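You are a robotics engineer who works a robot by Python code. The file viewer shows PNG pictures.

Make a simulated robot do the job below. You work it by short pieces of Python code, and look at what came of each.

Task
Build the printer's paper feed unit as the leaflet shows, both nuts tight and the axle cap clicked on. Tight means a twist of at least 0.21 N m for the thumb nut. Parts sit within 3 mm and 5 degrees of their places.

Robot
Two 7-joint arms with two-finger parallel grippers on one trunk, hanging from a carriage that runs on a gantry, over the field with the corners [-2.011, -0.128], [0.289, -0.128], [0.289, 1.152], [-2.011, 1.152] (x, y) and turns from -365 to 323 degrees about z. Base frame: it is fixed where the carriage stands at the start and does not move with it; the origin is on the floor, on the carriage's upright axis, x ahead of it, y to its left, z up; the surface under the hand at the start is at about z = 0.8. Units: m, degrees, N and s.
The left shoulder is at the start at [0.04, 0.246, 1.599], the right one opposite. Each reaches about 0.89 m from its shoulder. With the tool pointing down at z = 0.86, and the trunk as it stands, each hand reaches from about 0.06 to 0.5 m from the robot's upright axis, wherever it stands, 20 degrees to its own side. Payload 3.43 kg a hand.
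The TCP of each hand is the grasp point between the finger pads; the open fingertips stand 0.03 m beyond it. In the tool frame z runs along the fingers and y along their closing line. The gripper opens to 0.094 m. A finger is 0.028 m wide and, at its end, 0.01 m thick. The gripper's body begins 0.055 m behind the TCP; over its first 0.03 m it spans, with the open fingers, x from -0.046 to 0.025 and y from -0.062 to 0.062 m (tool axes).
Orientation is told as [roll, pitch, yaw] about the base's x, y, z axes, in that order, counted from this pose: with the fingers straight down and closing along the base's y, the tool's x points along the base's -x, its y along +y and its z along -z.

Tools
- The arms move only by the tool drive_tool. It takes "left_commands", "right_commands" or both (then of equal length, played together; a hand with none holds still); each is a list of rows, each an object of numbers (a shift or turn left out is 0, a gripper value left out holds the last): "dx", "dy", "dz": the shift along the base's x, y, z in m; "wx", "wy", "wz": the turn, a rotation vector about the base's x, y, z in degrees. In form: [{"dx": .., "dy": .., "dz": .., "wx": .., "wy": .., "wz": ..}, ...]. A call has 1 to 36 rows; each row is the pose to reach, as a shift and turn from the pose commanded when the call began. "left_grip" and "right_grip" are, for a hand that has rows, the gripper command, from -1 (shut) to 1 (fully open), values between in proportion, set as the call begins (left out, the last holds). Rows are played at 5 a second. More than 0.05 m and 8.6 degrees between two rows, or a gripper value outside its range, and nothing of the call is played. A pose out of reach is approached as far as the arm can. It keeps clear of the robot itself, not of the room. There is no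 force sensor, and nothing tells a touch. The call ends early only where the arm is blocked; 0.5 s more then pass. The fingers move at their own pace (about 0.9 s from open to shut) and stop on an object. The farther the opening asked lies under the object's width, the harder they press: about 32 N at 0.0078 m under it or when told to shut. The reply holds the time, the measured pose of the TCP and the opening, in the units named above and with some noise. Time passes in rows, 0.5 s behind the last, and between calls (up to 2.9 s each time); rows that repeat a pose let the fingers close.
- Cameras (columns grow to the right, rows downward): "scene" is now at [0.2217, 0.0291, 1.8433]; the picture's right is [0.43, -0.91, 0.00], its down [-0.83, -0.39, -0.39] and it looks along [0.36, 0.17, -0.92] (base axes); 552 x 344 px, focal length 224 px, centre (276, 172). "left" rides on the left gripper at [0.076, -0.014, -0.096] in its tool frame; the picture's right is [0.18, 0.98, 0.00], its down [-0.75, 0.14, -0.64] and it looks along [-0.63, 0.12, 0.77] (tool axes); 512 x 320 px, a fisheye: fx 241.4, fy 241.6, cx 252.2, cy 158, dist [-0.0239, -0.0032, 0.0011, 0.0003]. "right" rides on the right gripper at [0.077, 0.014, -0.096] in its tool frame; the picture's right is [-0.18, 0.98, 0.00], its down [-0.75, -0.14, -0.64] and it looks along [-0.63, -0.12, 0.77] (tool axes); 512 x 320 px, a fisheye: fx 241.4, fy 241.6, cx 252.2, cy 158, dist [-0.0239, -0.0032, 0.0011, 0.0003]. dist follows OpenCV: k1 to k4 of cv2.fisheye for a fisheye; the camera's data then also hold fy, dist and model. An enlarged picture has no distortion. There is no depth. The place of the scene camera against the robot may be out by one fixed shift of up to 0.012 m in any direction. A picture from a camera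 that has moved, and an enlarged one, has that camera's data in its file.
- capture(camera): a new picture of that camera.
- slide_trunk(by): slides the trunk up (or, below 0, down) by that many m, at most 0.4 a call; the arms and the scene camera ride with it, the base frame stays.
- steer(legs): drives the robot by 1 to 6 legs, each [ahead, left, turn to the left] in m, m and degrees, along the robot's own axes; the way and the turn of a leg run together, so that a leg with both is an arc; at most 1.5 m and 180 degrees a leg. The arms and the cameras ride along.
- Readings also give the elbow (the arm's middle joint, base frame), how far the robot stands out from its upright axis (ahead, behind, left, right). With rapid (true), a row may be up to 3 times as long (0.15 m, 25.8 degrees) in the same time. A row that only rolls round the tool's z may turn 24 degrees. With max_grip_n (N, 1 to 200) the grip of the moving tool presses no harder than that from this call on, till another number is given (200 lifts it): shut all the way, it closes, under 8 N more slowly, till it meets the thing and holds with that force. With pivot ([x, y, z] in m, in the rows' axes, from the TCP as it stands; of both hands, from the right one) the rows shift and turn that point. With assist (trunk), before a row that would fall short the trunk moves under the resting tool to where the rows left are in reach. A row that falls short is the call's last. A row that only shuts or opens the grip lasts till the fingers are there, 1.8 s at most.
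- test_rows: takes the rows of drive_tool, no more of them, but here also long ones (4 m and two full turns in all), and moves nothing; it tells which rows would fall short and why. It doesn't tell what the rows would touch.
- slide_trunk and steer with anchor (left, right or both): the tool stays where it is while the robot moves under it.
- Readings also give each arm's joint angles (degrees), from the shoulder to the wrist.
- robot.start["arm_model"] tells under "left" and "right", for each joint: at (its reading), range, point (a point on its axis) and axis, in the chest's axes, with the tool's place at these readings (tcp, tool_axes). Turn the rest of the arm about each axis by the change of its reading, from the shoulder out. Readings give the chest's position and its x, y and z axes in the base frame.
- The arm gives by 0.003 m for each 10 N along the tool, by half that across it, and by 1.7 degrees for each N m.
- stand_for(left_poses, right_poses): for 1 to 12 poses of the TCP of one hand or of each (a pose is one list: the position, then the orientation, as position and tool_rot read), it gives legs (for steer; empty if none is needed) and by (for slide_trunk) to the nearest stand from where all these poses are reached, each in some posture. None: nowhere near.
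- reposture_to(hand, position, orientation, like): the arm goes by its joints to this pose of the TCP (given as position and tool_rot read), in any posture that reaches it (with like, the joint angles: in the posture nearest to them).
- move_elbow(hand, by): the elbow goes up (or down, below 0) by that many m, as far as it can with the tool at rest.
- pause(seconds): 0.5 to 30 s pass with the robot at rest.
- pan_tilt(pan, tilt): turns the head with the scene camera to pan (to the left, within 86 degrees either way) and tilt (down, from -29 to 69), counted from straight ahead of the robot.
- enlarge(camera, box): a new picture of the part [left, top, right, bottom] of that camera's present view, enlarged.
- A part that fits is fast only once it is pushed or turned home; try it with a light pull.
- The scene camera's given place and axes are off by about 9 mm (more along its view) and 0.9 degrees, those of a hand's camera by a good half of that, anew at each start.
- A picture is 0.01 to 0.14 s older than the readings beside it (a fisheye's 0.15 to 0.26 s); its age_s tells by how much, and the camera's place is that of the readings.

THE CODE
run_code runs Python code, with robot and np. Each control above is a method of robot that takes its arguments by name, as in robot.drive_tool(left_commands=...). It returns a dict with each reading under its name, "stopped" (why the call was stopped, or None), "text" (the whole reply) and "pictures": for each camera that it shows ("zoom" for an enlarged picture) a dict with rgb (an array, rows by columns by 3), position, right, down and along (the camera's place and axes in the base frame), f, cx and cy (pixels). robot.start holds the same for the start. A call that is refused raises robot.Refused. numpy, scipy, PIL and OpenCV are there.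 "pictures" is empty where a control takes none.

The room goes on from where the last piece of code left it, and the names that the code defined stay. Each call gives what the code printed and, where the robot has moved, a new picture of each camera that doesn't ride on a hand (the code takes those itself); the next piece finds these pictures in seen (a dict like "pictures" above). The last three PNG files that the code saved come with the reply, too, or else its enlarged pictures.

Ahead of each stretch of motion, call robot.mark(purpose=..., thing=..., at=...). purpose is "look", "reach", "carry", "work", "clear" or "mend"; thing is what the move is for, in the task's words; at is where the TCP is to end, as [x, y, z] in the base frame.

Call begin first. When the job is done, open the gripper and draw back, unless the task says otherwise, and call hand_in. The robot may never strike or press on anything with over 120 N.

Request:
begin()

```text
The code runs in /workdir/runs/start0.
time: 0.0
left_position: [0.4748, 0.2407, 1.1091]
left_tool_rot: [0.0, -0.1, 0.0]
left_gripper_width: 0.0941
left_joint angles: [7.1, 0.4, -1.6, 93.1, 3.2, -100.2, -1.6]
left_elbow: [0.1104, 0.2445, 1.2659]
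right_position: [0.5217, -0.1849, 1.1184]
right_tool_rot: [0.0, 0.0, 0.0]
right_gripper_width: 0.0939
right_joint angles: [15.9, -2.0, -7.1, 82.9, -0.1, -99.0, 7.5]
right_elbow: [0.1615, -0.2287, 1.283]
trunk travel left (down, up): [-0.752, 0.029]
robot x, y, heading: [-0.0029, 0.0008, -0.3]
stands out: [0.567, 0.094, 0.304, 0.306]
chest position: [-0.0004, -0.0011, 1.5988]
chest axes: [[1.0, 0.0, 0.0], [0.0, 1.0, 0.0], [0.0, 0.0, 1.0]]
head pan, tilt: [25.2, 66.8]
at 0 s; pictures: scene
```

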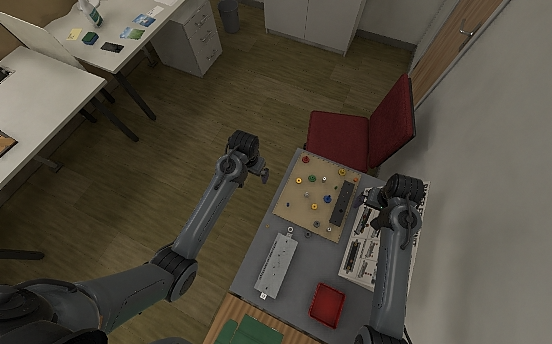

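```python
import os
print(os.getcwd())
print(robot.start.keys())
for k,v in robot.start.items():
    if k not in('pictures',): print(k, v)
p=robot.start['pictures']['scene']
print({k:v for k,v in p.items() if k!='rgb'})
from PIL import Image
def sv(r,name,cam='zoom',s=1):
    im=Image.fromarray(r['pictures'][cam]['rgb'])
    if s!=1: im=im.resize((int(im.width*s),int(im.height*s)),Image.LANCZOS)
    im.save(name+'.png'); return im.size
r=robot.enlarge(camera='scene',box=[230,130,450,344]); print(sv(r,'a1')); print(r['text'])
r=robot.enlarge(camera='scene',box=[270,145,370,245]); sv(r,'a2')
r=robot.enlarge(camera='scene',box=[330,175,440,295]); sv(r,'a3')
```

```text
/workdir/runs/start0
dict_keys(['stopped', 'text', 'time', 'left_position', 'left_tool_rot', 'left_gripper_width', 'left_joint angles', 'left_elbow', 'right_position', 'right_tool_rot', 'right_gripper_width', 'right_joint angles', 'right_elbow', 'trunk travel left (down, up)', 'robot x, y, heading', 'stands out', 'chest position', 'chest axes', 'head pan, tilt', 'pictures', 'arm_model'])
stopped None
text time: 0.0
left_position: [0.4748, 0.2407, 1.1091]
left_tool_rot: [0.0, -0.1, 0.0]
left_gripper_width: 0.0941
left_joint angles: [7.1, 0.4, -1.6, 93.1, 3.2, -100.2, -1.6]
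left_elbow: [0.1104, 0.2445, 1.2659]
right_position: [0.5217, -0.1849, 1.1184]
right_tool_rot: [0.0, 0.0, 0.0]
right_gripper_width: 0.0939
right_joint angles: [15.9, -2.0, -7.1, 82.9, -0.1, -99.0, 7.5]
right_elbow: [0.1615, -0.2287, 1.283]
trunk travel left (down, up): [-0.752, 0.029]
robot x, y, heading: [-0.0029, 0.0008, -0.3]
stands out: [0.567, 0.094, 0.304, 0.306]
chest position: [-0.0004, -0.0011, 1.5988]
chest axes: [[1.0, 0.0, 0.0], [0.0, 1.0, 0.0], [0.0, 0.0, 1.0]]
head pan, tilt: [25.2, 66.8]
time 0.0
left_position [0.4748, 0.2407, 1.1091]
left_tool_rot [0.0, -0.1, 0.0]
left_gripper_width 0.0941
left_joint angles [7.1, 0.4, -1.6, 93.1, 3.2, -100.2, -1.6]
left_elbow [0.1104, 0.2445, 1.2659]
right_position [0.5217, -0.1849, 1.1184]
right_tool_rot [0.0, 0.0, 0.0]
right_gripper_width 0.0939
right_joint angles [15.9, -2.0, -7.1, 82.9, -0.1, -99.0, 7.5]
right_elbow [0.1615, -0.2287, 1.283]
trunk travel left (down, up) [-0.752, 0.029]
robot x, y, heading [-0.0029, 0.0008, -0.3]
stands out [0.567, 0.094, 0.304, 0.306]
chest position [-0.0004, -0.0011, 1.5988]
chest axes [[1.0, 0.0, 0.0], [0.0, 1.0, 0.0], [0.0, 0.0, 1.0]]
head pan, tilt [25.2, 66.8]
arm_model {'left': {'at': [7.14, 0.36, -1.6, 93.08, 3.15, -100.21, -1.55], 'range': [[-66.0, 170.0], [-23.0, 147.0], [-147.0, 147.0], [2.0, 144.0], [-84.0, 84.0], [-115.0, 115.0], [-172.0, 172.0]], 'point': [[0.04, 0.1732, 0.0], [0.04, 0.2462, 0.0], [0.0526, 0.2468, -0.1008], [0.1131, 0.2475, -0.3323], [0.3971, 0.2396, -0.3129], [0.474, 0.2417, -0.299], [0.474, 0.2417, -0.354]], 'axis': [[0.0, -1.0, 0.0], [0.9923, 0.0, 0.1242], [-0.1242, -0.0063, 0.9922], [-0.0269, -0.9996, -0.0098], [-0.1774, -0.0048, 0.9841], [0.0272, -0.9996, 0.0], [-0.0001, 0.0, 1.0]], 'slides': [False, False, False, False, False, False, False], 'tcp': [0.474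, 0.2417, -0.489], 'tool_axes': [[-1.0, -0.0001, -0.0001], [-0.0001, 1.0, 0.0], [0.0001, 0.0, -1.0]]}, 'right': {'at': [15.93, -2.05, -7.09, 82.93, -0.08, -98.99, 7.46], 'range': [[-66.0, 170.0], [-23.0, 147.0], [-147.0, 147.0], [2.0, 144.0], [-84.0, 84.0], [-115.0, 115.0], [-172.0, 172.0]], 'point': [[0.04, -0.1732, 0.0], [0.04, -0.2462, 0.0], [0.0679, -0.2426, -0.0977], [0.1627, -0.2302, -0.3169], [0.4448, -0.1937, -0.3036], [0.5214, -0.1837, -0.2914], [0.5214, -0.1837, -0.3464]], 'axis': [[0.0, -1.0, 0.0], [-0.9616, 0.0, -0.2744], [0.2743, 0.0357, -0.961], [0.1285, -0.9917, -0.0002], [0.1549, 0.0202, -0.9877], [0.1298, -0.9915, 0.0], [0.0, 0.0, -1.0]], 'slides': [False, False, False, False, False, False, False], 'tcp': [0.5214, -0.1837, -0.4814], 'tool_axes': [[-1.0, 0.0, 0.0], [0.0, 1.0, 0.0], [0.0, 0.0, -1.0]]}}
{'position': array([0.2217, 0.0291, 1.8433]), 'right': array([ 0.4254, -0.905 ,  0.    ]), 'down': array([-0.8315, -0.3909, -0.3947]), 'along': array([ 0.3572,  0.1679, -0.9188]), 'f': 223.8, 'cx': 276.0, 'cy': 172.0, 'age_s': 0.081}
(552, 344)
1.61 times; it has an f, cx and cy of its own
at 0 s; pictures: a1.png, a2.png, a3.png
```

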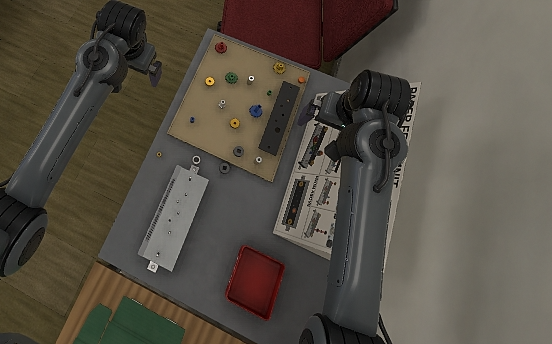

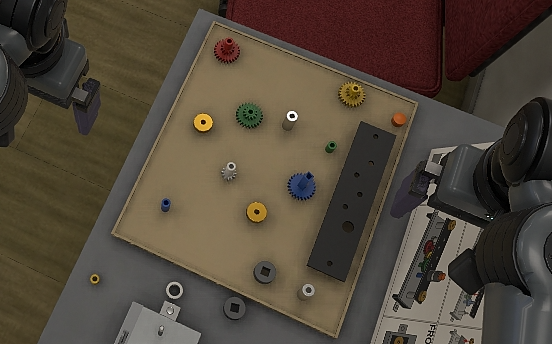

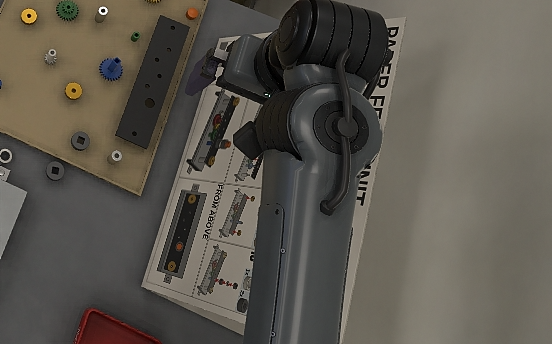

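```python
r=robot.capture(camera='right'); print(sv(r,'a1','right',2)); print({k:v for k,v in r['pictures']['right'].items() if k!='rgb'})
r=robot.capture(camera='left'); sv(r,'a2','left',2)
r=robot.enlarge(camera='scene',box=[230,215,330,315]); sv(r,'a3',s=2)
```

```text
(1024, 640)
{'position': array([ 0.4451, -0.1694,  1.2129]), 'right': array([ 1.843e-01,  9.829e-01, -9.000e-04]), 'down': array([ 0.7542, -0.1408,  0.6414]), 'along': array([ 0.6302, -0.1189, -0.7672]), 'f': 241.4, 'cx': 252.2, 'cy': 158.0, 'fy': 241.6, 'dist': array([-0.0239, -0.0032,  0.0011,  0.0003]), 'model': 'fisheye', 'age_s': 0.242}
at 0 s; pictures: a1.png, a2.png, a3.png
```

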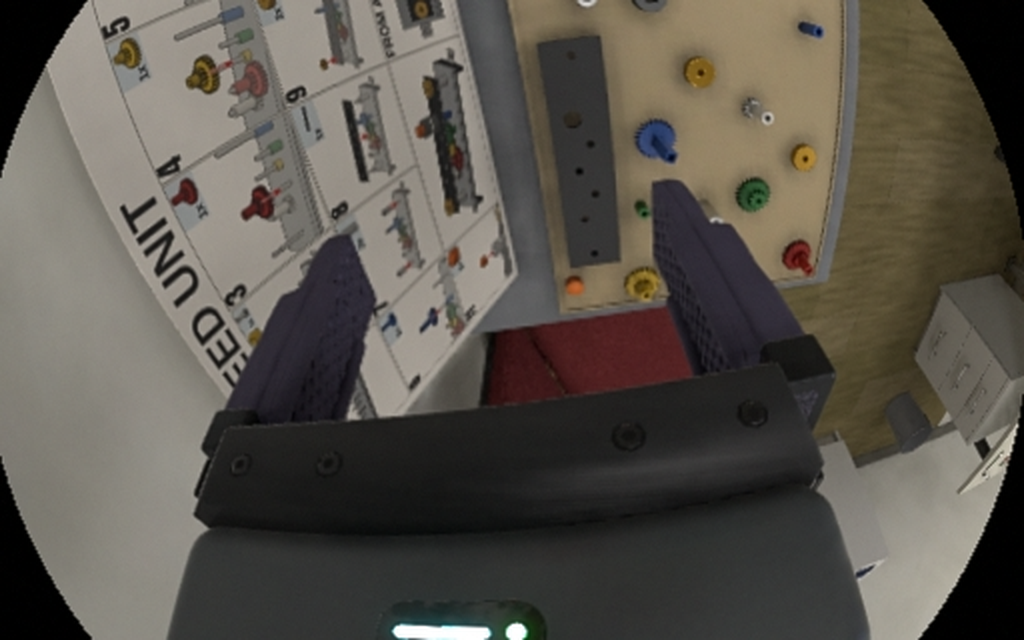

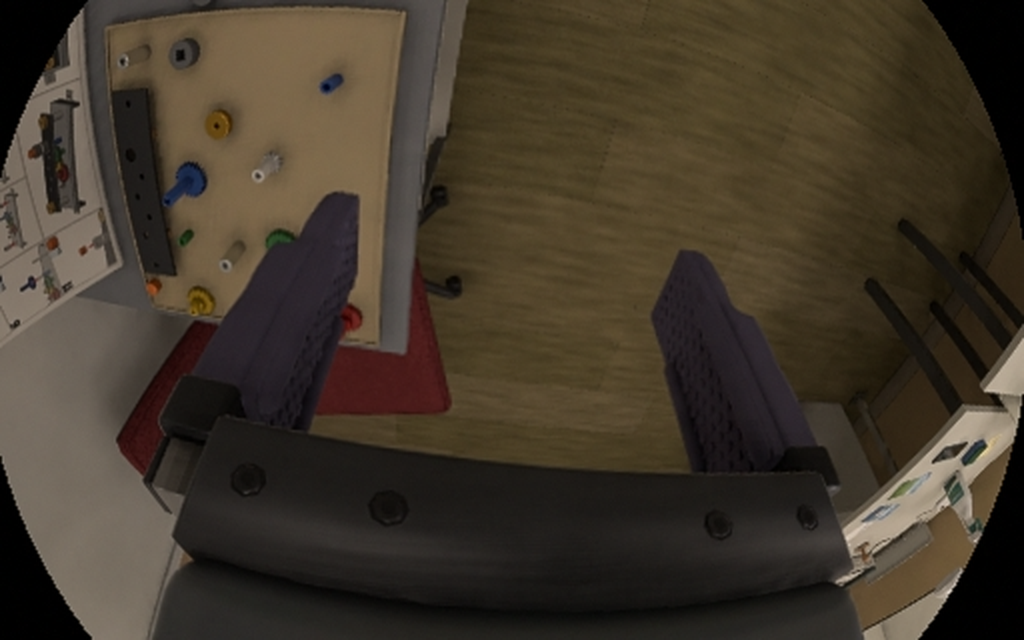

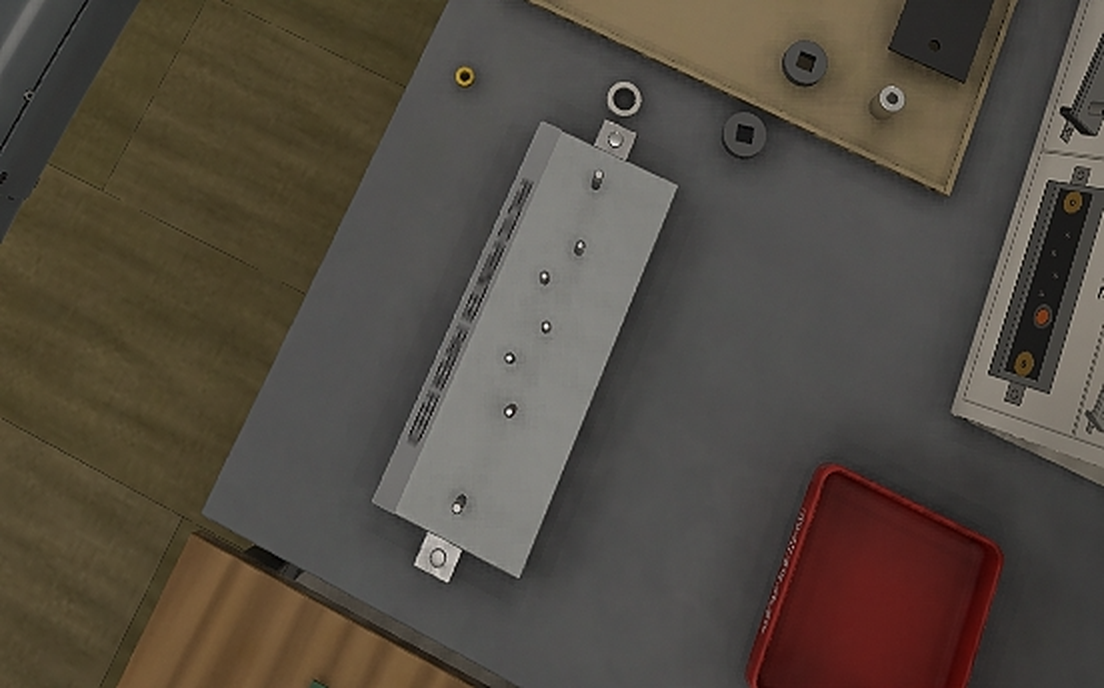

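```python
def svrot(r,name,ang=0,s=1,cam='zoom'):
    im=Image.fromarray(r['pictures'][cam]['rgb'])
    if ang: im=im.rotate(ang,expand=True,resample=Image.BICUBIC)
    if s!=1: im=im.resize((int(im.width*s),int(im.height*s)),Image.LANCZOS)
    im.save(name+'.png'); return im.size
r=robot.enlarge(camera='right',box=[40,0,170,100]); print(svrot(r,'a1',-90,2), r['text'])
r=robot.enlarge(camera='right',box=[140,0,260,110]); print(svrot(r,'a2',-90,2))
r=robot.enlarge(camera='right',box=[150,90,270,210]); print(svrot(r,'a3',-90,2))
```

```text
(1024, 1024) 1.12 times; it has an f, cx and cy of its own
(1024, 1024)
(1024, 1024)
at 0 s; pictures: a1.png, a2.png, a3.png
```

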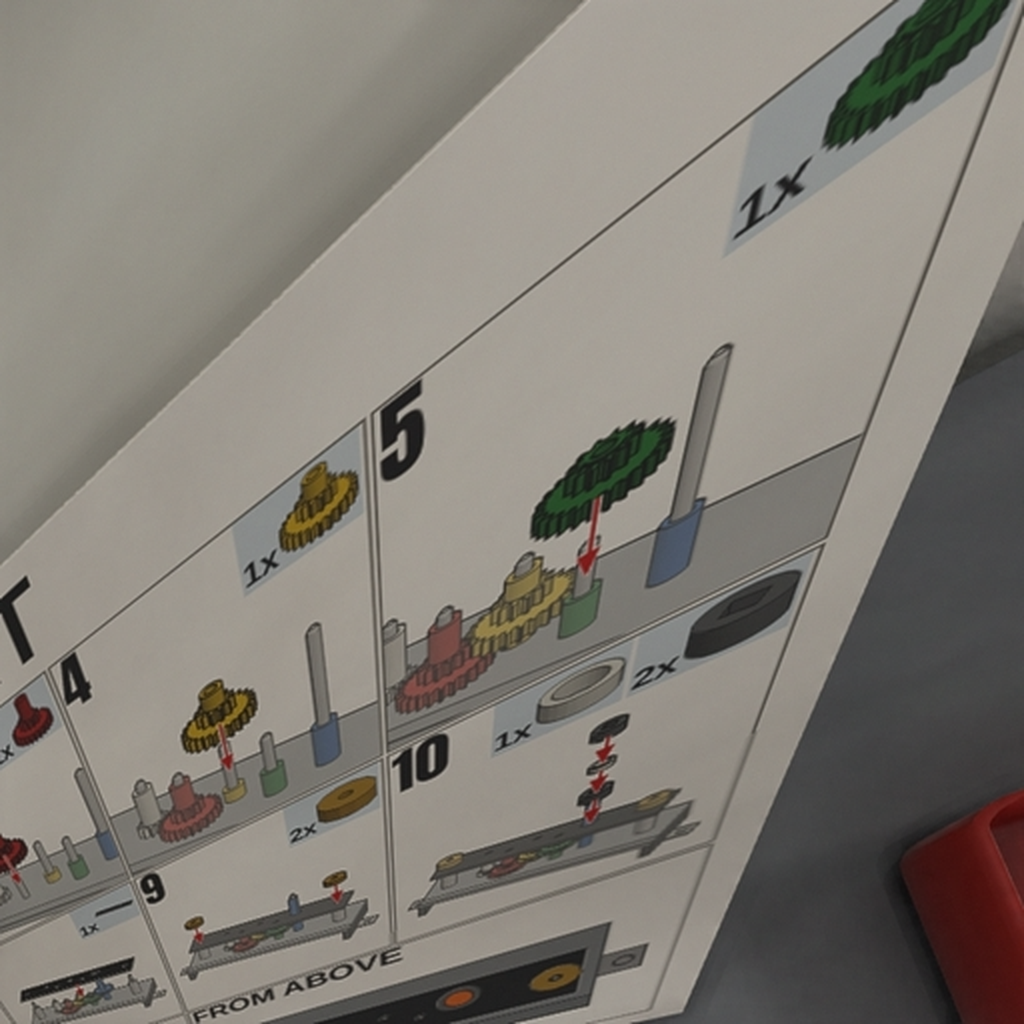

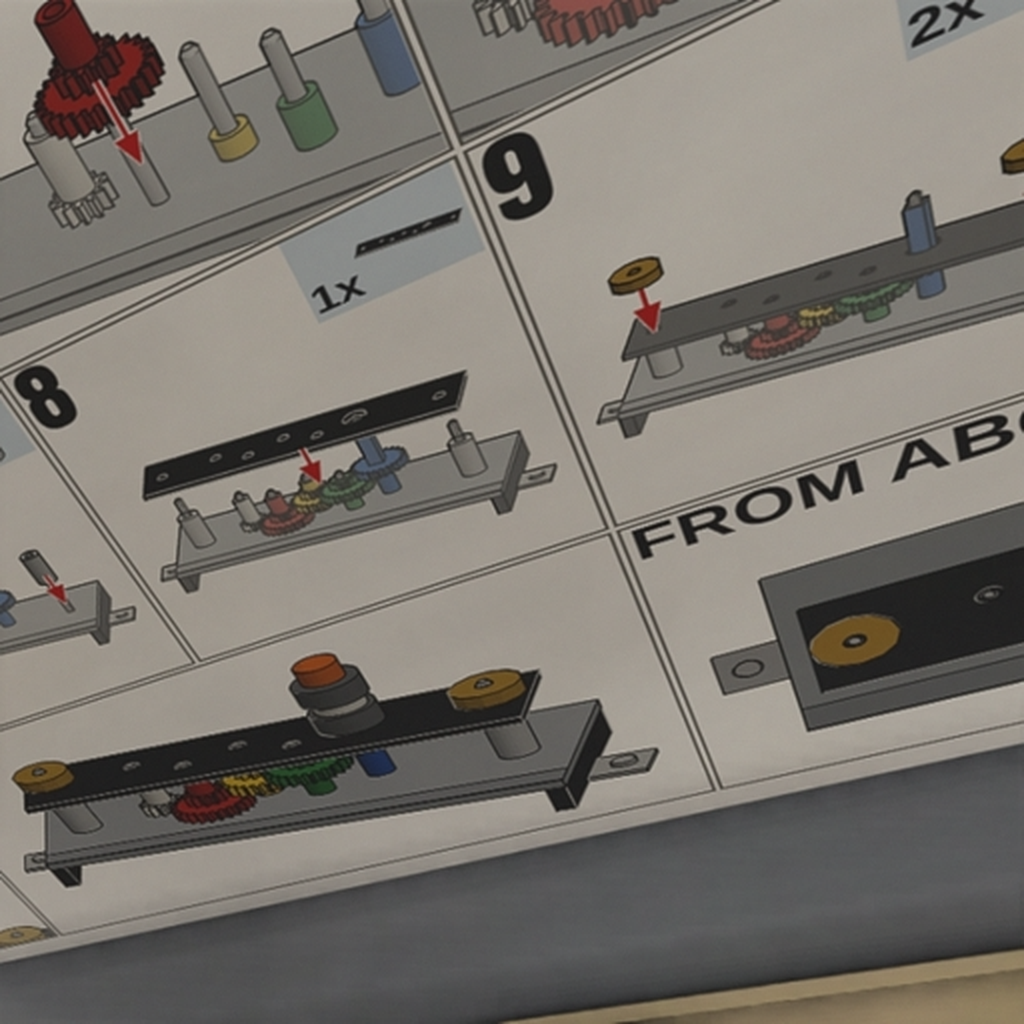

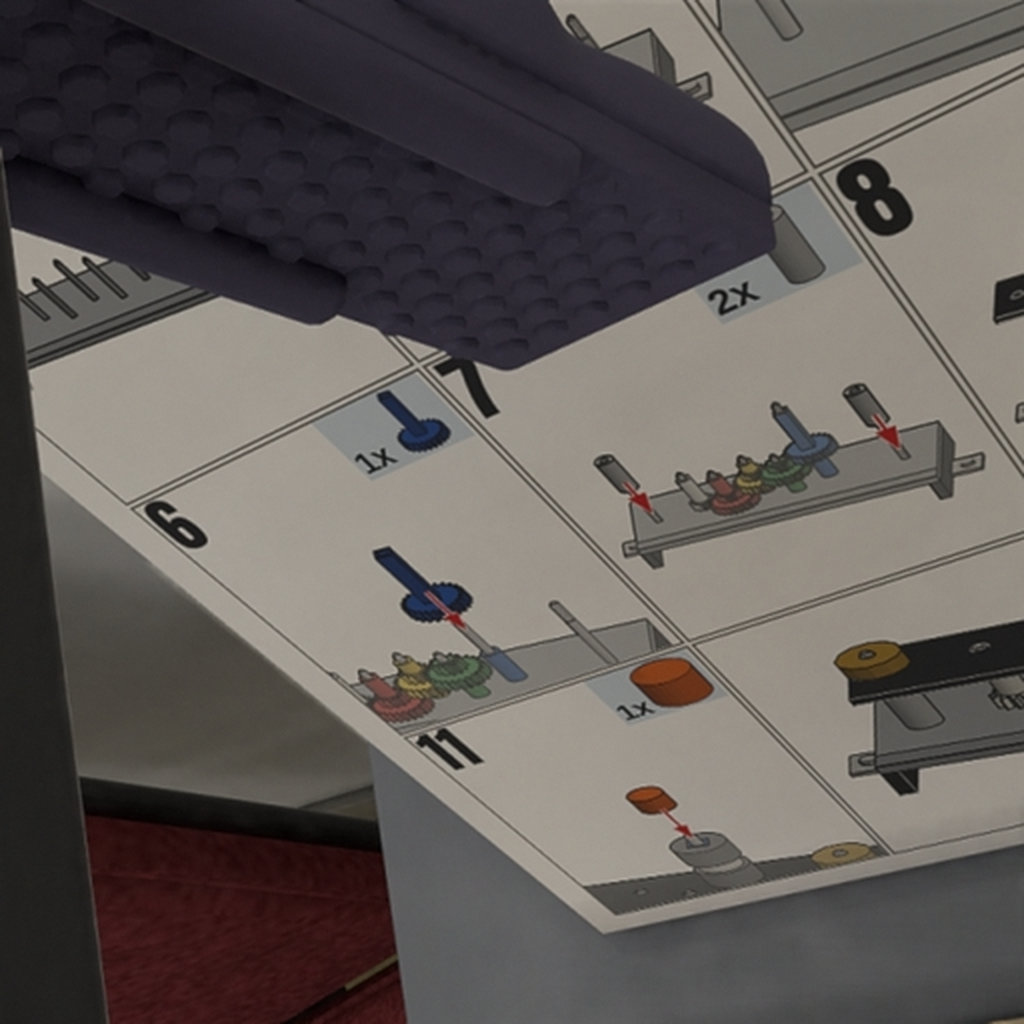

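```python
r=robot.enlarge(camera='right',box=[70,70,200,200]); print(svrot(r,'a1',-90,2), r['text'])
r=robot.enlarge(camera='left',box=[0,0,100,180]); print(svrot(r,'a2',-90,2))
r=robot.enlarge(camera='right',box=[250,0,430,170]); print(svrot(r,'a3',180,2))
```

```text
(1024, 1024) 2.61 times; it has an f, cx and cy of its own
(1024, 1024)
(1024, 1024)
at 0 s; pictures: a1.png, a2.png, a3.png
```

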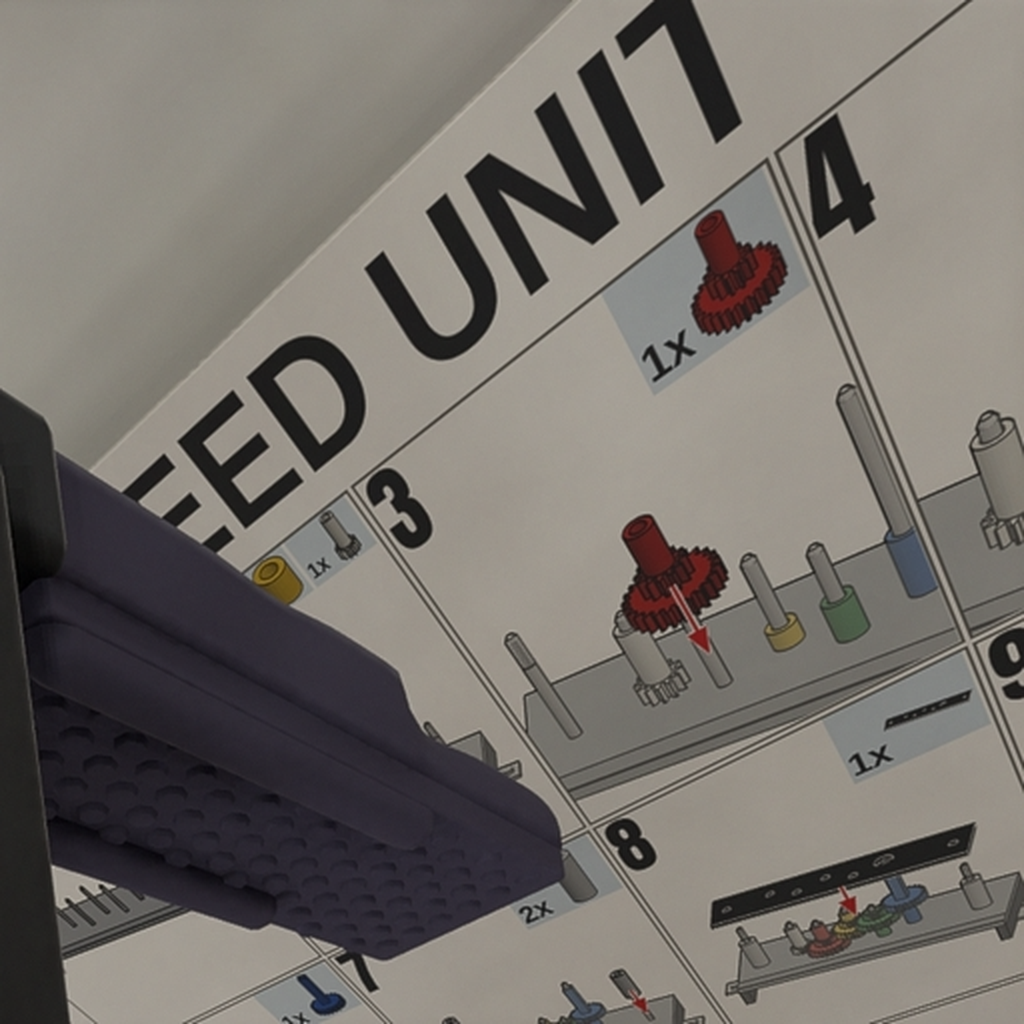

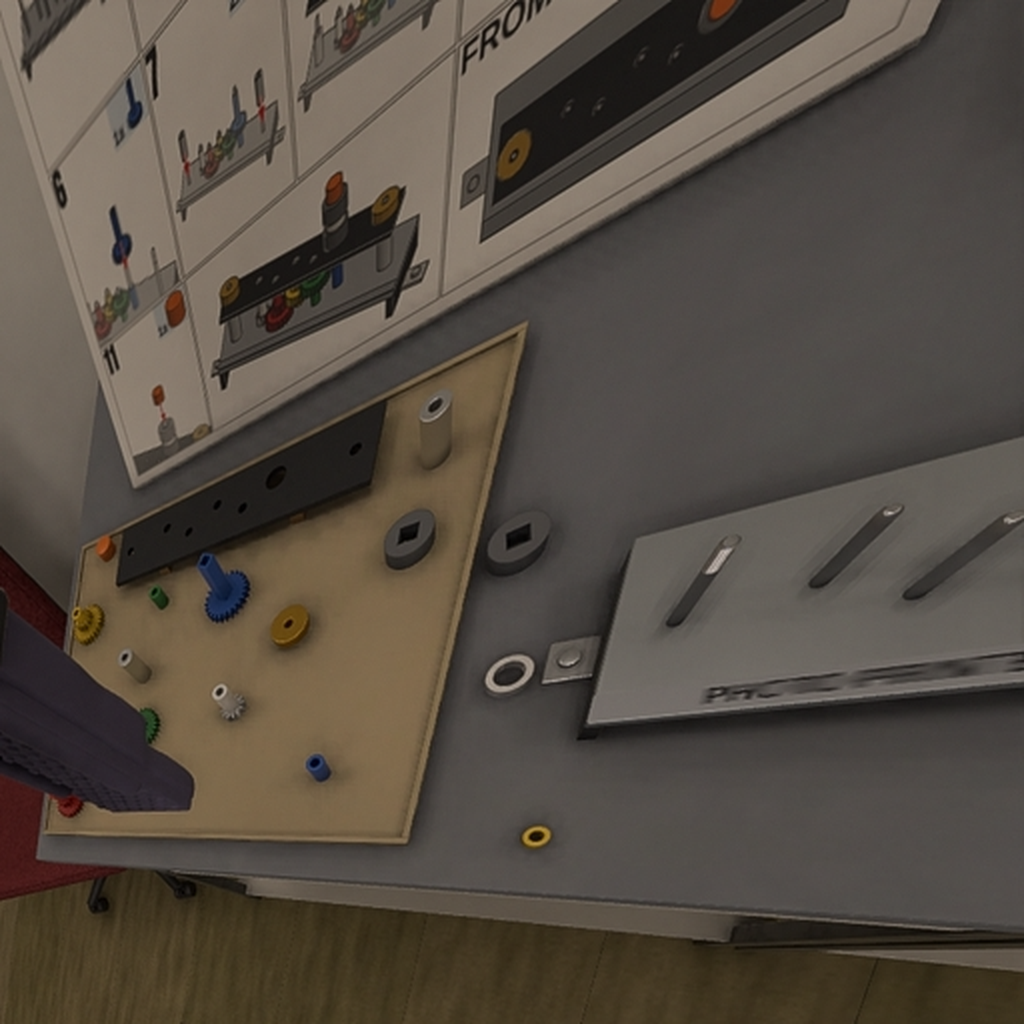

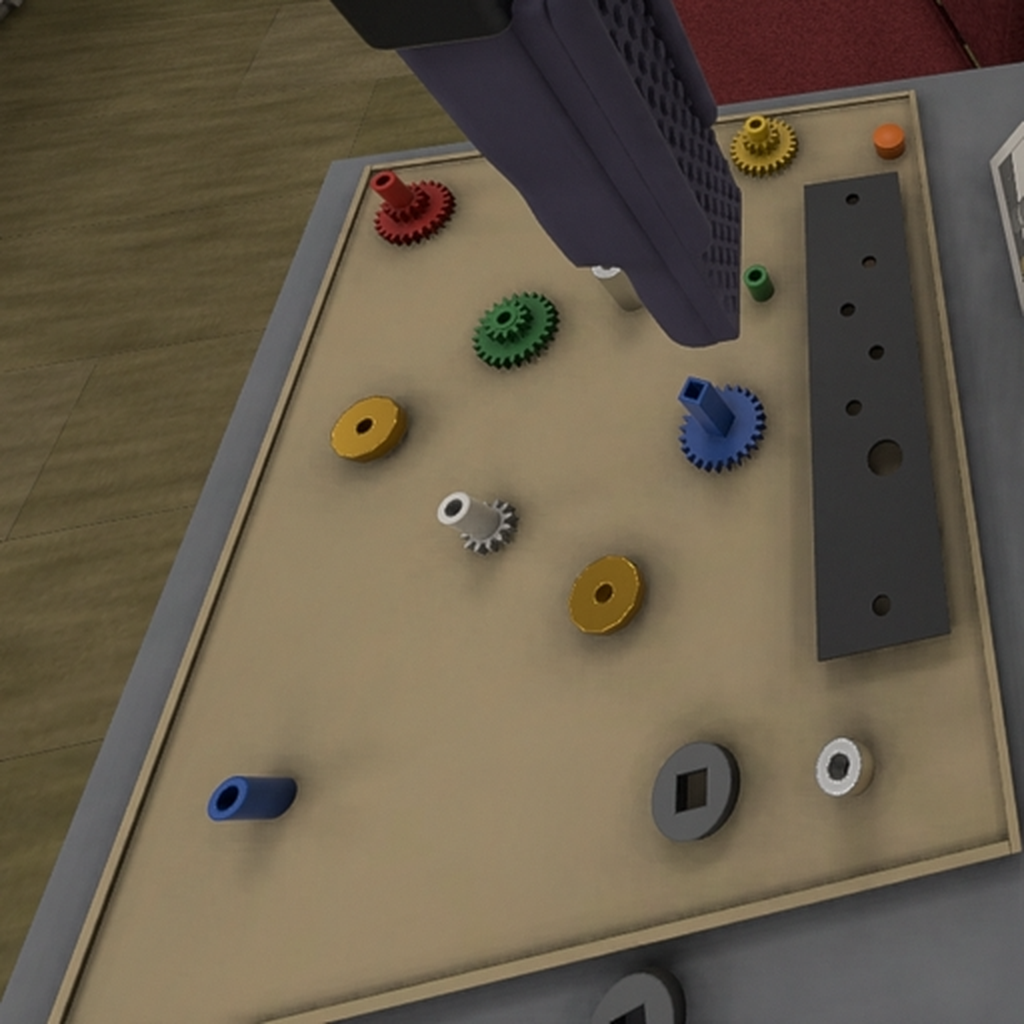

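```python
import cv2, pickle, time
from scipy.spatial.transform import Rotation as Rot
from scipy.optimize import least_squares
np.set_printoptions(precision=4,suppress=True,linewidth=160)
PICS={}
def keep(name,r,cam='zoom',src=None):
    p=dict(r['pictures'][cam]); p['src']=src
    PICS[name]=p; return p
def ray(p,u,v):
    d=p['along']+p['right']*(u-p['cx'])/p['f']+p['down']*(v-p['cy'])/p['f']
    return np.array(p['position']),d/np.linalg.norm(d)
def proj(p,X):
    d=np.asarray(X)-p['position']; z=d@p['along']
    return np.stack([p['cx']+p['f']*(d@p['right'])/z,p['cy']+p['f']*(d@p['down'])/z],-1)
def onz(p,u,v,z):
    o,d=ray(p,u,v); return o+d*(z-o[2])/d[2]
def tri(rays):
    A=np.zeros((3,3));b=np.zeros(3)
    for o,d in rays:
        M=np.eye(3)-np.outer(d,d);A+=M;b+=M@o
    X=np.linalg.solve(A,b)
    return X,[float(np.linalg.norm(np.cross(X-o,d))) for o,d in rays]
def show(p,name,s=2,grid=0):
    im=Image.fromarray(p['rgb']); im=im.resize((im.width*s,im.height*s),Image.LANCZOS); im.save(name+'.png')
p=keep('s_base',robot.enlarge(camera='scene',box=[238,228,312,302])); show(p,'a1'); print({k:v for k,v in p.items() if k!='rgb'})
p=keep('s_p1',robot.enlarge(camera='scene',box=[285,148,365,208])); show(p,'a2'); print(p['f'])
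p=keep('s_p2',robot.enlarge(camera='scene',box=[262,185,352,245])); show(p,'a3'); print(p['f'])
```

```text
{'position': array([0.2217, 0.0291, 1.8433]), 'right': array([ 0.4254, -0.905 ,  0.    ]), 'down': array([-0.8315, -0.3909, -0.3947]), 'along': array([ 0.3572,  0.1679, -0.9188]), 'f': 1040.2, 'cx': 280.6, 'cy': -260.3, 'age_s': 0.081, 'src': None}
1282.9
1282.9
at 0 s; pictures: a1.png, a2.png, a3.png
```

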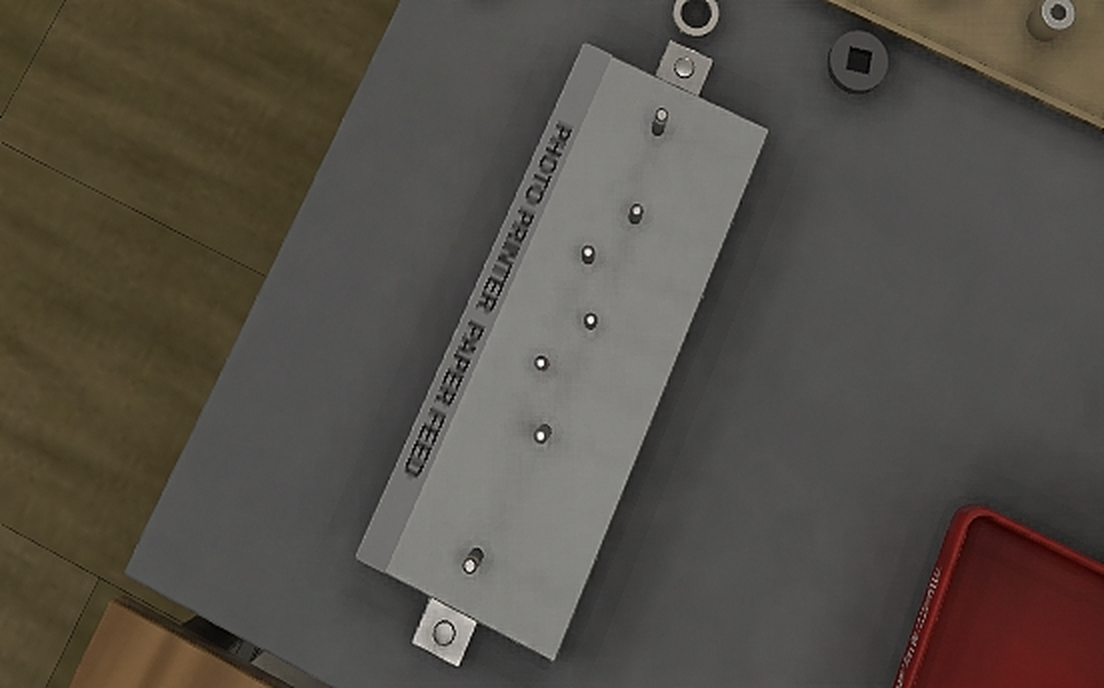

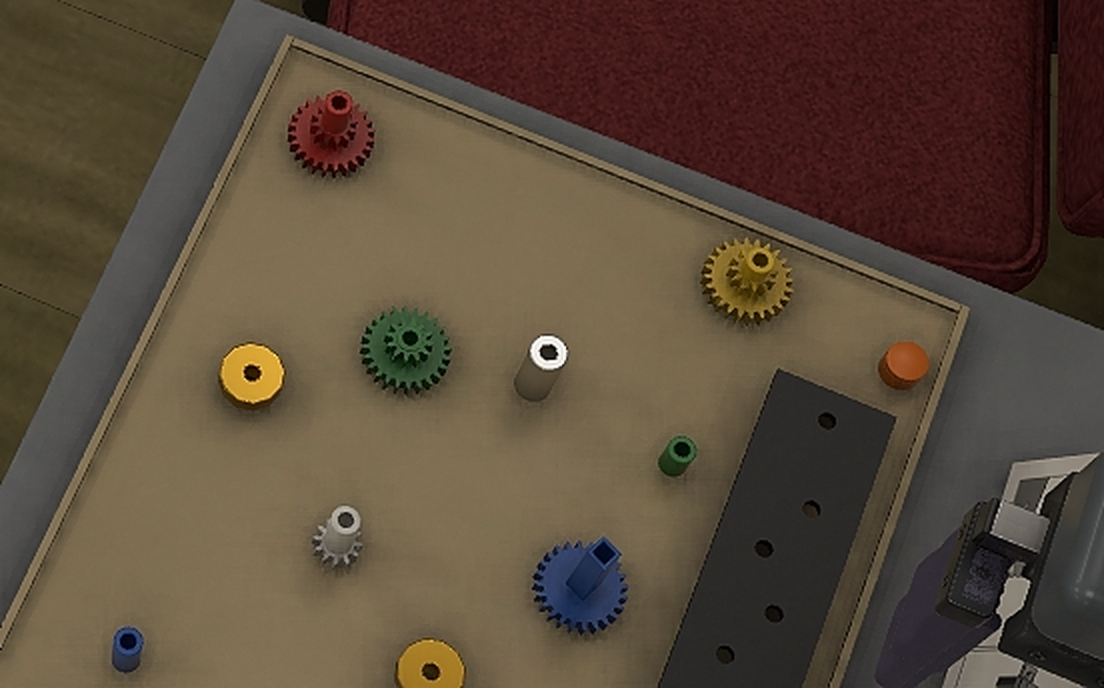

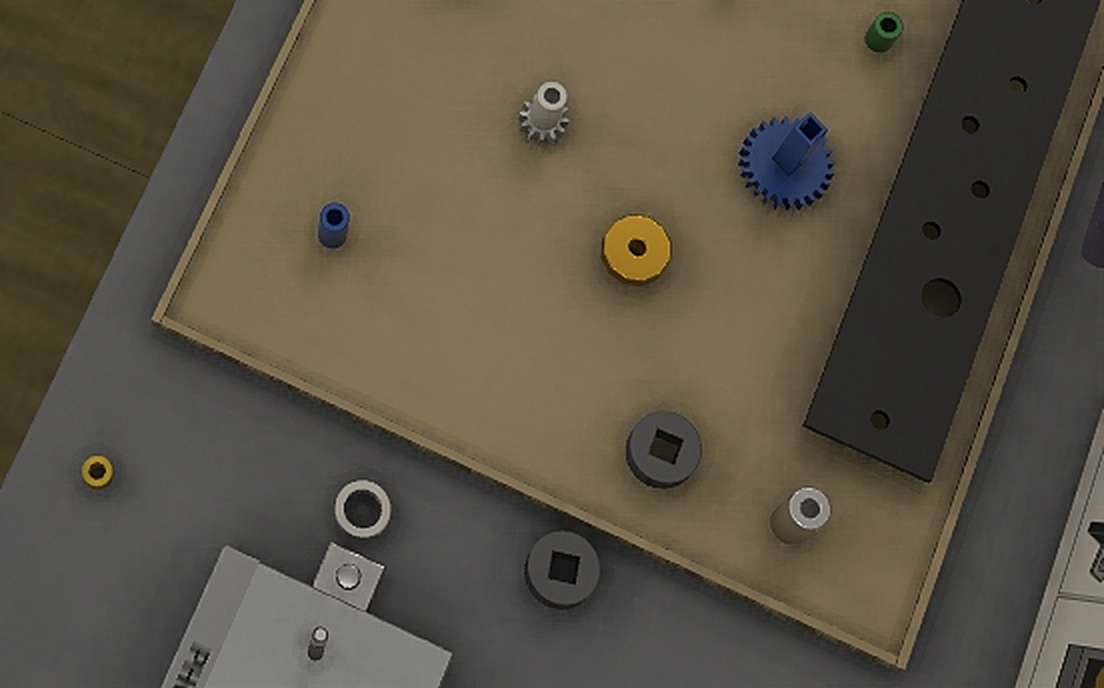

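```python
def fish_proj(p,X):
    d=np.asarray(X,float)-p['position']; x,y,z=d@p['right'],d@p['down'],d@p['along']
    r=np.hypot(x,y); th=np.arctan2(r,z); k=p['dist']
    td=th*(1+k[0]*th**2+k[1]*th**4+k[2]*th**6+k[3]*th**8)
    return np.array([p['cx']+p['f']*td*x/r,p['cy']+p['fy']*td*y/r])
cl=robot.capture(camera='left')['pictures']['left']; cr=robot.capture(camera='right')['pictures']['right']
for n,(pn,u,v) in dict(red=('s_p1',338,102),nut1=('s_p1',252,373),green=('s_p1',410,339),post1=('s_p1',549,352),yel=('s_p1',760,260),cap=('s_p1',906,361),gsp=('s_p1',682,449),blue=('s_p1',604,553),white=('s_p1',345,520),bsp=('s_p2',334,217),nut2=('s_p2',637,247),rol1=('s_p2',665,446),rol2=('s_p2',564,567),post2=('s_p2',810,508),ring=('s_p2',362,508),ysp=('s_p2',97,471),
  pA=('s_base',661,115),p1=('s_base',636,211),p2=('s_base',588,252),p3=('s_base',590,320),p4=('s_base',541,363),p5=('s_base',541,436),pB=('s_base',470,566)).items():
    X=onz(PICS[pn],u/2,v/2,0.82); print(n,X,fish_proj(cl,X).round(0),fish_proj(cr,X).round(0))
```

```text
red [0.7619 0.1112 0.82  ] [171. 163.] [400. 135.]
nut1 [0.626  0.0956 0.82  ] [161. 108.] [403.  80.]
green [0.6692 0.0402 0.82  ] [137. 124.] [378. 101.]
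post1 [ 0.689  -0.0159  0.82  ] [115. 129.] [352. 112.]
yel [ 0.7686 -0.084   0.82  ] [ 97. 153.] [320. 148.]
cap [ 0.7501 -0.1556  0.82  ] [ 74. 144.] [286. 146.]
gsp [ 0.6715 -0.0819  0.82  ] [ 90. 120.] [320. 108.]
blue [ 0.6143 -0.0677  0.82  ] [91. 97.] [327.  80.]
white [0.5819 0.0349 0.82  ] [132.  85.] [378.  59.]
bsp [0.496  0.0959 0.82  ] [163.  42.] [406.  15.]
nut2 [ 0.537  -0.0208  0.82  ] [105.  62.] [350.  36.]
rol1 [ 0.4668 -0.06    0.82  ] [88. 27.] [324.  -3.]
rol2 [ 0.4068 -0.0413  0.82  ] [96. -5.] [330. -37.]
post2 [ 0.4685 -0.12    0.82  ] [65. 30.] [287.   1.]
ring [0.394  0.0386 0.82  ] [136. -16.] [374. -42.]
ysp [0.3627 0.1387 0.82  ] [198. -35.] [419. -49.]
pA [0.3434 0.0341 0.82  ] [137. -44.] [367. -68.]
p1 [0.2992 0.0271 0.82  ] [137. -67.] [358. -90.]
p2 [0.2735 0.0397 0.82  ] [147. -81.] [ 362. -101.]
p3 [0.2474 0.0267 0.82  ] [143. -93.] [ 351. -114.]
p4 [0.2216 0.0391 0.82  ] [ 153. -106.] [ 355. -124.]
p5 [0.1945 0.0263 0.82  ] [ 149. -117.] [ 344. -136.]
pB [0.1346 0.0322 0.82  ] [ 161. -142.] [ 339. -157.]
at 0 s; pictures: none, as the robot has not moved
```

```python
rough=dict(red=[0.7619,0.1112],nut1=[0.626,0.0956],green=[0.6692,0.0402],post1=[0.689,-0.0159],yel=[0.7686,-0.084],cap=[0.7501,-0.1556],gsp=[0.6715,-0.0819],blue=[0.6143,-0.0677],white=[0.5819,0.0349],bsp=[0.496,0.0959],nut2=[0.537,-0.0208],rol1=[0.4668,-0.06],rol2=[0.4068,-0.0413],post2=[0.4685,-0.12],ring=[0.394,0.0386],ysp=[0.3627,0.1387])
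def zoomat(cam,X,half=27,cp=None):
    if cp is None: cp=robot.capture(camera=cam)['pictures'][cam]
    u,v=fish_proj(cp,X)
    box=[int(round(u-half)),int(round(v-half)),int(round(u+half)),int(round(v+half))]
    return robot.enlarge(camera=cam,box=box)
def mosaic(ims,name,cols=4,labels=None):
    h=max(i.shape[0] for i in ims);w=max(i.shape[1] for i in ims)
    rows=(len(ims)+cols-1)//cols
    M=np.zeros((rows*h,cols*w,3),np.uint8)
    for k,i in enumerate(ims):
        M[k//cols*h:k//cols*h+i.shape[0],k%cols*w:k%cols*w+i.shape[1]]=i
        if labels: cv2.putText(M,str(labels[k]),(k%cols*w+5,k//cols*h+20),cv2.FONT_HERSHEY_SIMPLEX,0.6,(255,255,255),1)
    Image.fromarray(M).save(name+'.png')
try:
    r=zoomat('left',[0.34,0.03,0.83],cp=cl); print(r['text'])
except robot.Refused as e: print('ref',e)
r=zoomat('left',[0.626,0.0956,0.82],half=10,cp=cl); print(r['text'],{k:v for k,v in r['pictures']['zoom'].items() if k!='rgb'}, r['pictures']['zoom']['rgb'].shape)
r=zoomat('left',[0.626,0.0956,0.82],half=40,cp=cl); print(r['text'],{k:v for k,v in r['pictures']['zoom'].items() if k!='rgb'}, r['pictures']['zoom']['rgb'].shape)
```

```text
ref -73 is not a number from 0 to 320
7.91 times; it has an f, cx and cy of its own {'position': array([0.3969, 0.227 , 1.2058]), 'right': array([-0.1835,  0.983 ,  0.0003]), 'down': array([0.7541, 0.1406, 0.6416]), 'along': array([ 0.6306,  0.118 , -0.767 ]), 'f': 1910.0, 'cx': 1032.3, 'cy': 673.3, 'age_s': 0.159} (512, 512, 3)
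4.91 times; it has an f, cx and cy of its own {'position': array([0.3969, 0.227 , 1.2058]), 'right': array([-0.1835,  0.983 ,  0.0003]), 'down': array([0.7541, 0.1406, 0.6416]), 'along': array([ 0.6306,  0.118 , -0.767 ]), 'f': 1184.6, 'cx': 767.2, 'cy': 538.4, 'age_s': 0.159} (512, 512, 3)
at 0 s; pictures: 019_zoom.png, 020_zoom.png
```

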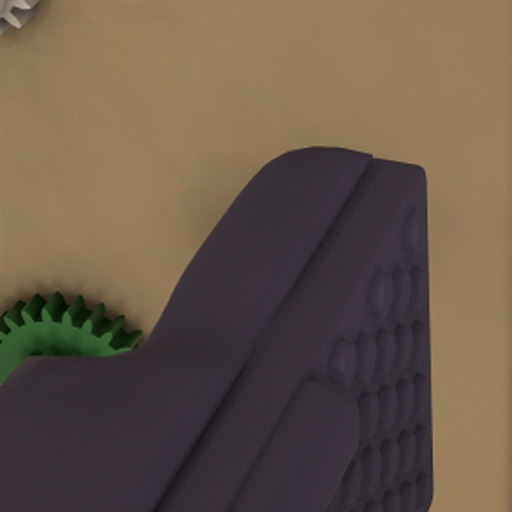

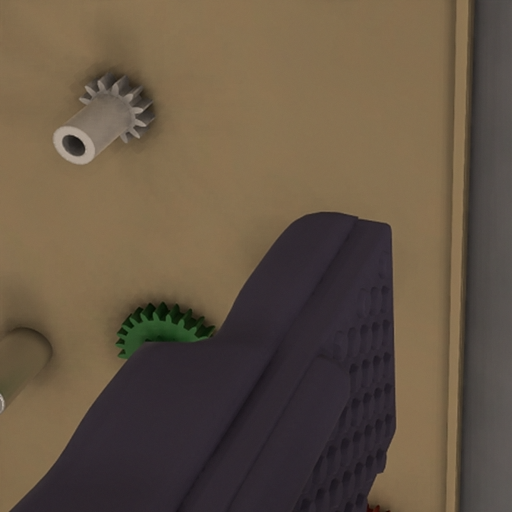

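```python
t0=time.time()
P=[];A=[]
for i in range(6):
    r=robot.capture(camera='left'); P.append(r['pictures']['left']['position']);A.append(r['pictures']['left']['along'])
    if i==0: print(r.keys(), r['text'])
print(np.array(P),np.array(A),time.time()-t0)
def zoomat(cam,X,half=27,cp=None):
    if cp is None: cp=robot.capture(camera=cam)['pictures'][cam]
    u,v=fish_proj(cp,X)
    u=np.clip(u,half,512-half); v=np.clip(v,half,320-half)
    box=[int(round(u-half)),int(round(v-half)),int(round(u+half)),int(round(v+half))]
    return robot.enlarge(camera=cam,box=box)
names=['white','blue','bsp','post2']
ims=[]
for cam,cp in(('left',cl),('right',cr)):
    for n in names:
        r=zoomat(cam,rough[n]+[0.815],half=16,cp=cp); keep(cam[0]+'0_'+n,r); ims.append(r['pictures']['zoom']['rgb'])
mosaic(ims,'a1',4)
```

```text
dict_keys(['stopped', 'text', 'taken', 'pictures']) taken
[[0.3969 0.227  1.2058]
 [0.3969 0.227  1.2058]
 [0.3969 0.227  1.2058]
 [0.3969 0.227  1.2058]
 [0.3969 0.227  1.2058]
 [0.3969 0.227  1.2058]] [[ 0.6306  0.118  -0.767 ]
 [ 0.6306  0.118  -0.767 ]
 [ 0.6306  0.118  -0.767 ]
 [ 0.6306  0.118  -0.767 ]
 [ 0.6306  0.118  -0.767 ]
 [ 0.6306  0.118  -0.767 ]] 1.9235494136810303
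at 0 s; pictures: none, as the robot has not moved
```

View /workdir/runs/start0/a1.png

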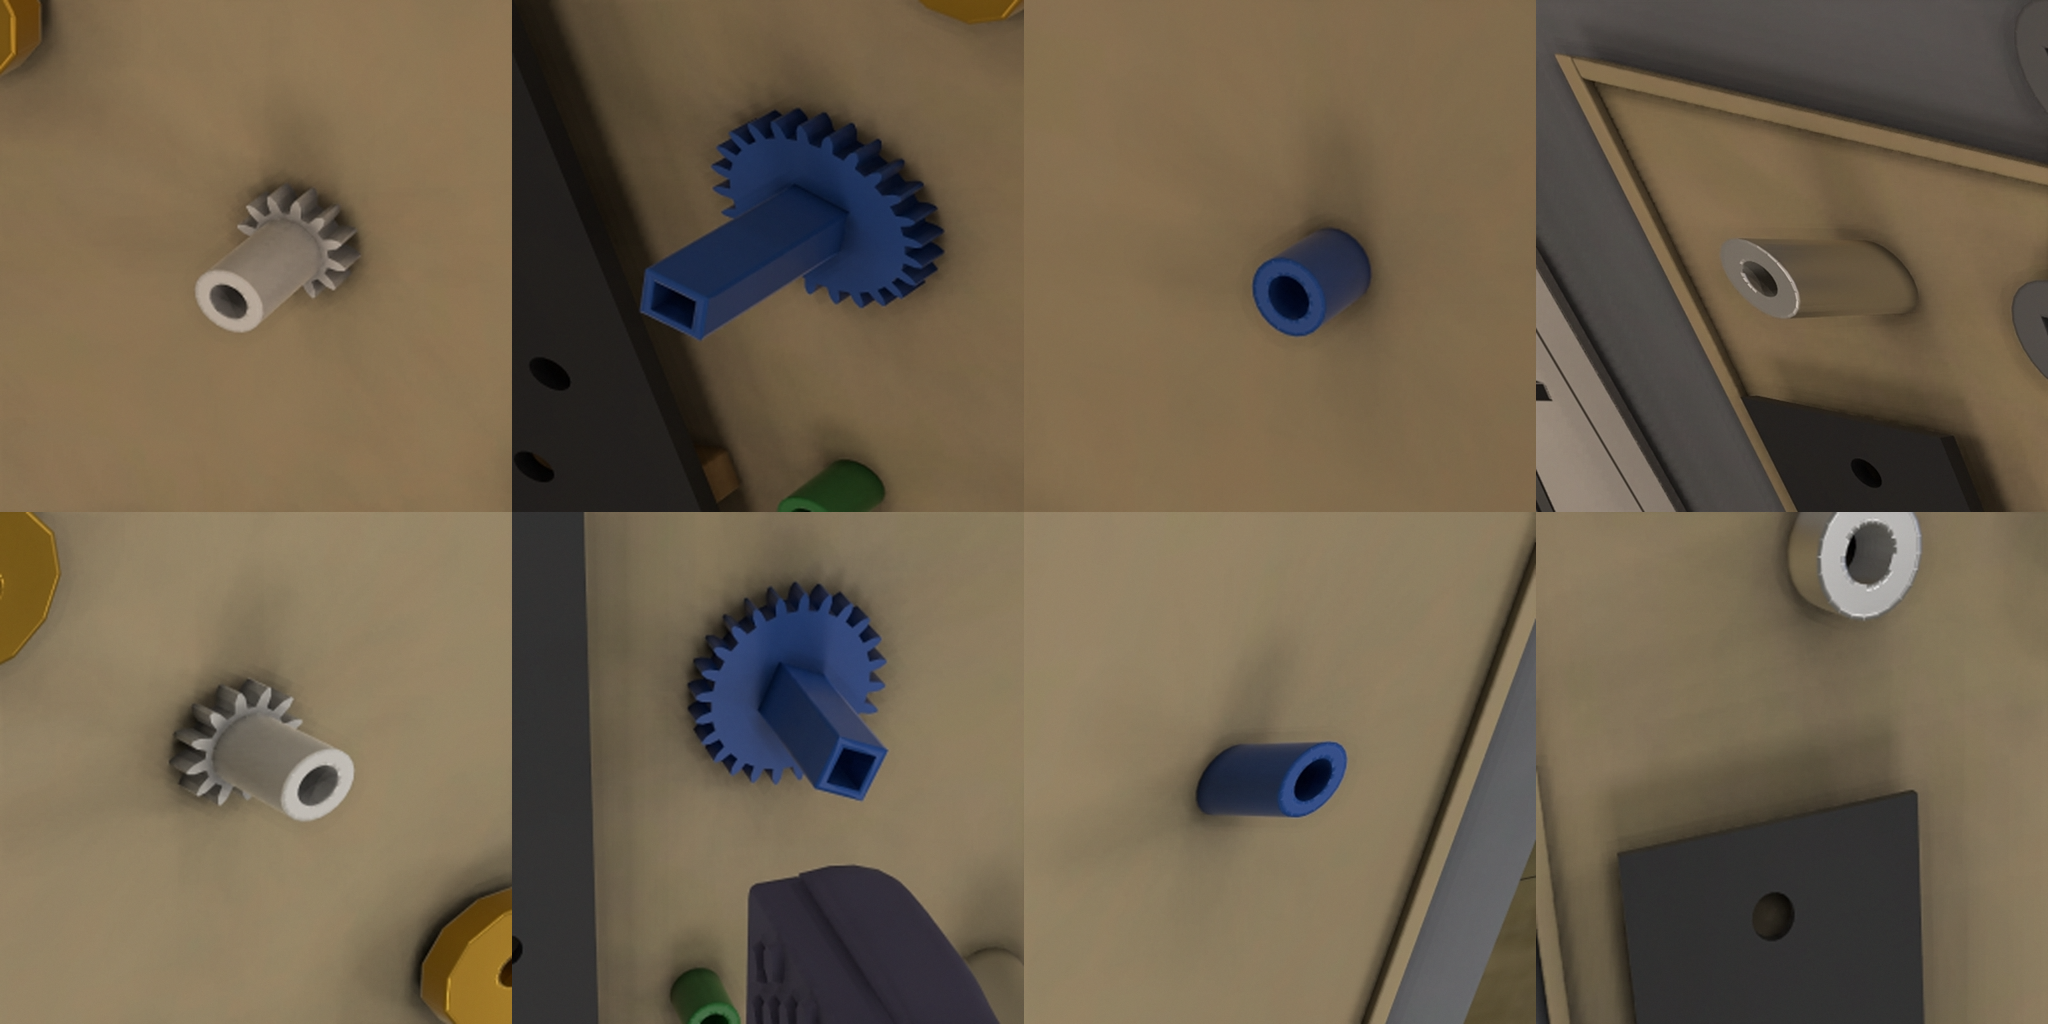

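```python
obs={'white':((229,300),(318,784-512),('s_p1',345,520)),
'blue':((674-512,302),(851-512,770-512),('s_p1',604,553)),
'bsp':((1289-1024,296),(1313-1024,779-512),('s_p2',334,217)),
'post2':((1760-1536,278),(1869-1536,552-512),('s_p2',810,508))}
for n,(a,b,c) in obs.items():
    rl=ray(PICS['l0_'+n],*a); rr=ray(PICS['r0_'+n],*b); rs=ray(PICS[c[0]],c[1]/2,c[2]/2)
    X,e=tri([rl,rr]); print(n,X,np.array(e), 'scene at that z',onz(PICS[c[0]],c[1]/2,c[2]/2,X[2]))
# plan views (orthorectified)
def ortho(p,c,z,size,res=0.0002):
    n=int(size/res); g=(np.arange(n)+0.5-n/2)*res
    # image up = +x, image left = +y
    XX=c[0]-g[:,None]+0*g[None,:]; YY=c[1]-g[None,:]+0*g[:,None]
    uv=proj(p,np.stack([XX,YY,np.full_like(XX,z)],-1))
    return cv2.remap(p['rgb'],(uv[...,0]-0.5).astype(np.float32),(uv[...,1]-0.5).astype(np.float32),cv2.INTER_CUBIC)
r=robot.enlarge(camera='left',box=[0,0,100,180]); p=keep('l0_wide',r); print({k:v for k,v in p.items() if k!='rgb'})
r=robot.enlarge(camera='left',box=[0,0,60,60]); p=keep('l0_w2',r); print({k:v for k,v in p.items() if k!='rgb'});show(p,'b1')
r=robot.enlarge(camera='left',box=[90,0,210,20]); p=keep('l0_w3',r); print({k:v for k,v in p.items() if k!='rgb'});show(p,'b2')
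```

```text
white [0.5776 0.0382 0.8384] [0.0017 0.0017] scene at that z [0.5755 0.0348 0.8384]
blue [ 0.6015 -0.0607  0.8558] [0.0015 0.0015] scene at that z [ 0.6006 -0.0643  0.8558]
bsp [0.4961 0.0995 0.8275] [0.0008 0.0008] scene at that z [0.494  0.0954 0.8275]
post2 [ 0.4639 -0.1124  0.8423] [0.0001 0.0001] scene at that z [ 0.4631 -0.1167  0.8423]
{'position': array([0.3969, 0.227 , 1.2058]), 'right': array([-0.1835,  0.983 ,  0.0003]), 'down': array([0.7541, 0.1406, 0.6416]), 'along': array([ 0.6306,  0.118 , -0.767 ]), 'f': 221.9, 'cx': 475.7, 'cy': 475.7, 'age_s': 0.159, 'src': None}
{'position': array([0.3969, 0.227 , 1.2058]), 'right': array([-0.1835,  0.983 ,  0.0003]), 'down': array([0.7541, 0.1406, 0.6416]), 'along': array([ 0.6306,  0.118 , -0.767 ]), 'f': 328.8, 'cx': 705.0, 'cy': 705.0, 'age_s': 0.159, 'src': None}
{'position': array([0.3969, 0.227 , 1.2058]), 'right': array([-0.1835,  0.983 ,  0.0003]), 'down': array([0.7541, 0.1406, 0.6416]), 'along': array([ 0.6306,  0.118 , -0.767 ]), 'f': 622.1, 'cx': 637.0, 'cy': 770.7, 'age_s': 0.159, 'src': None}
at 0 s; pictures: b1.png, b2.png
```

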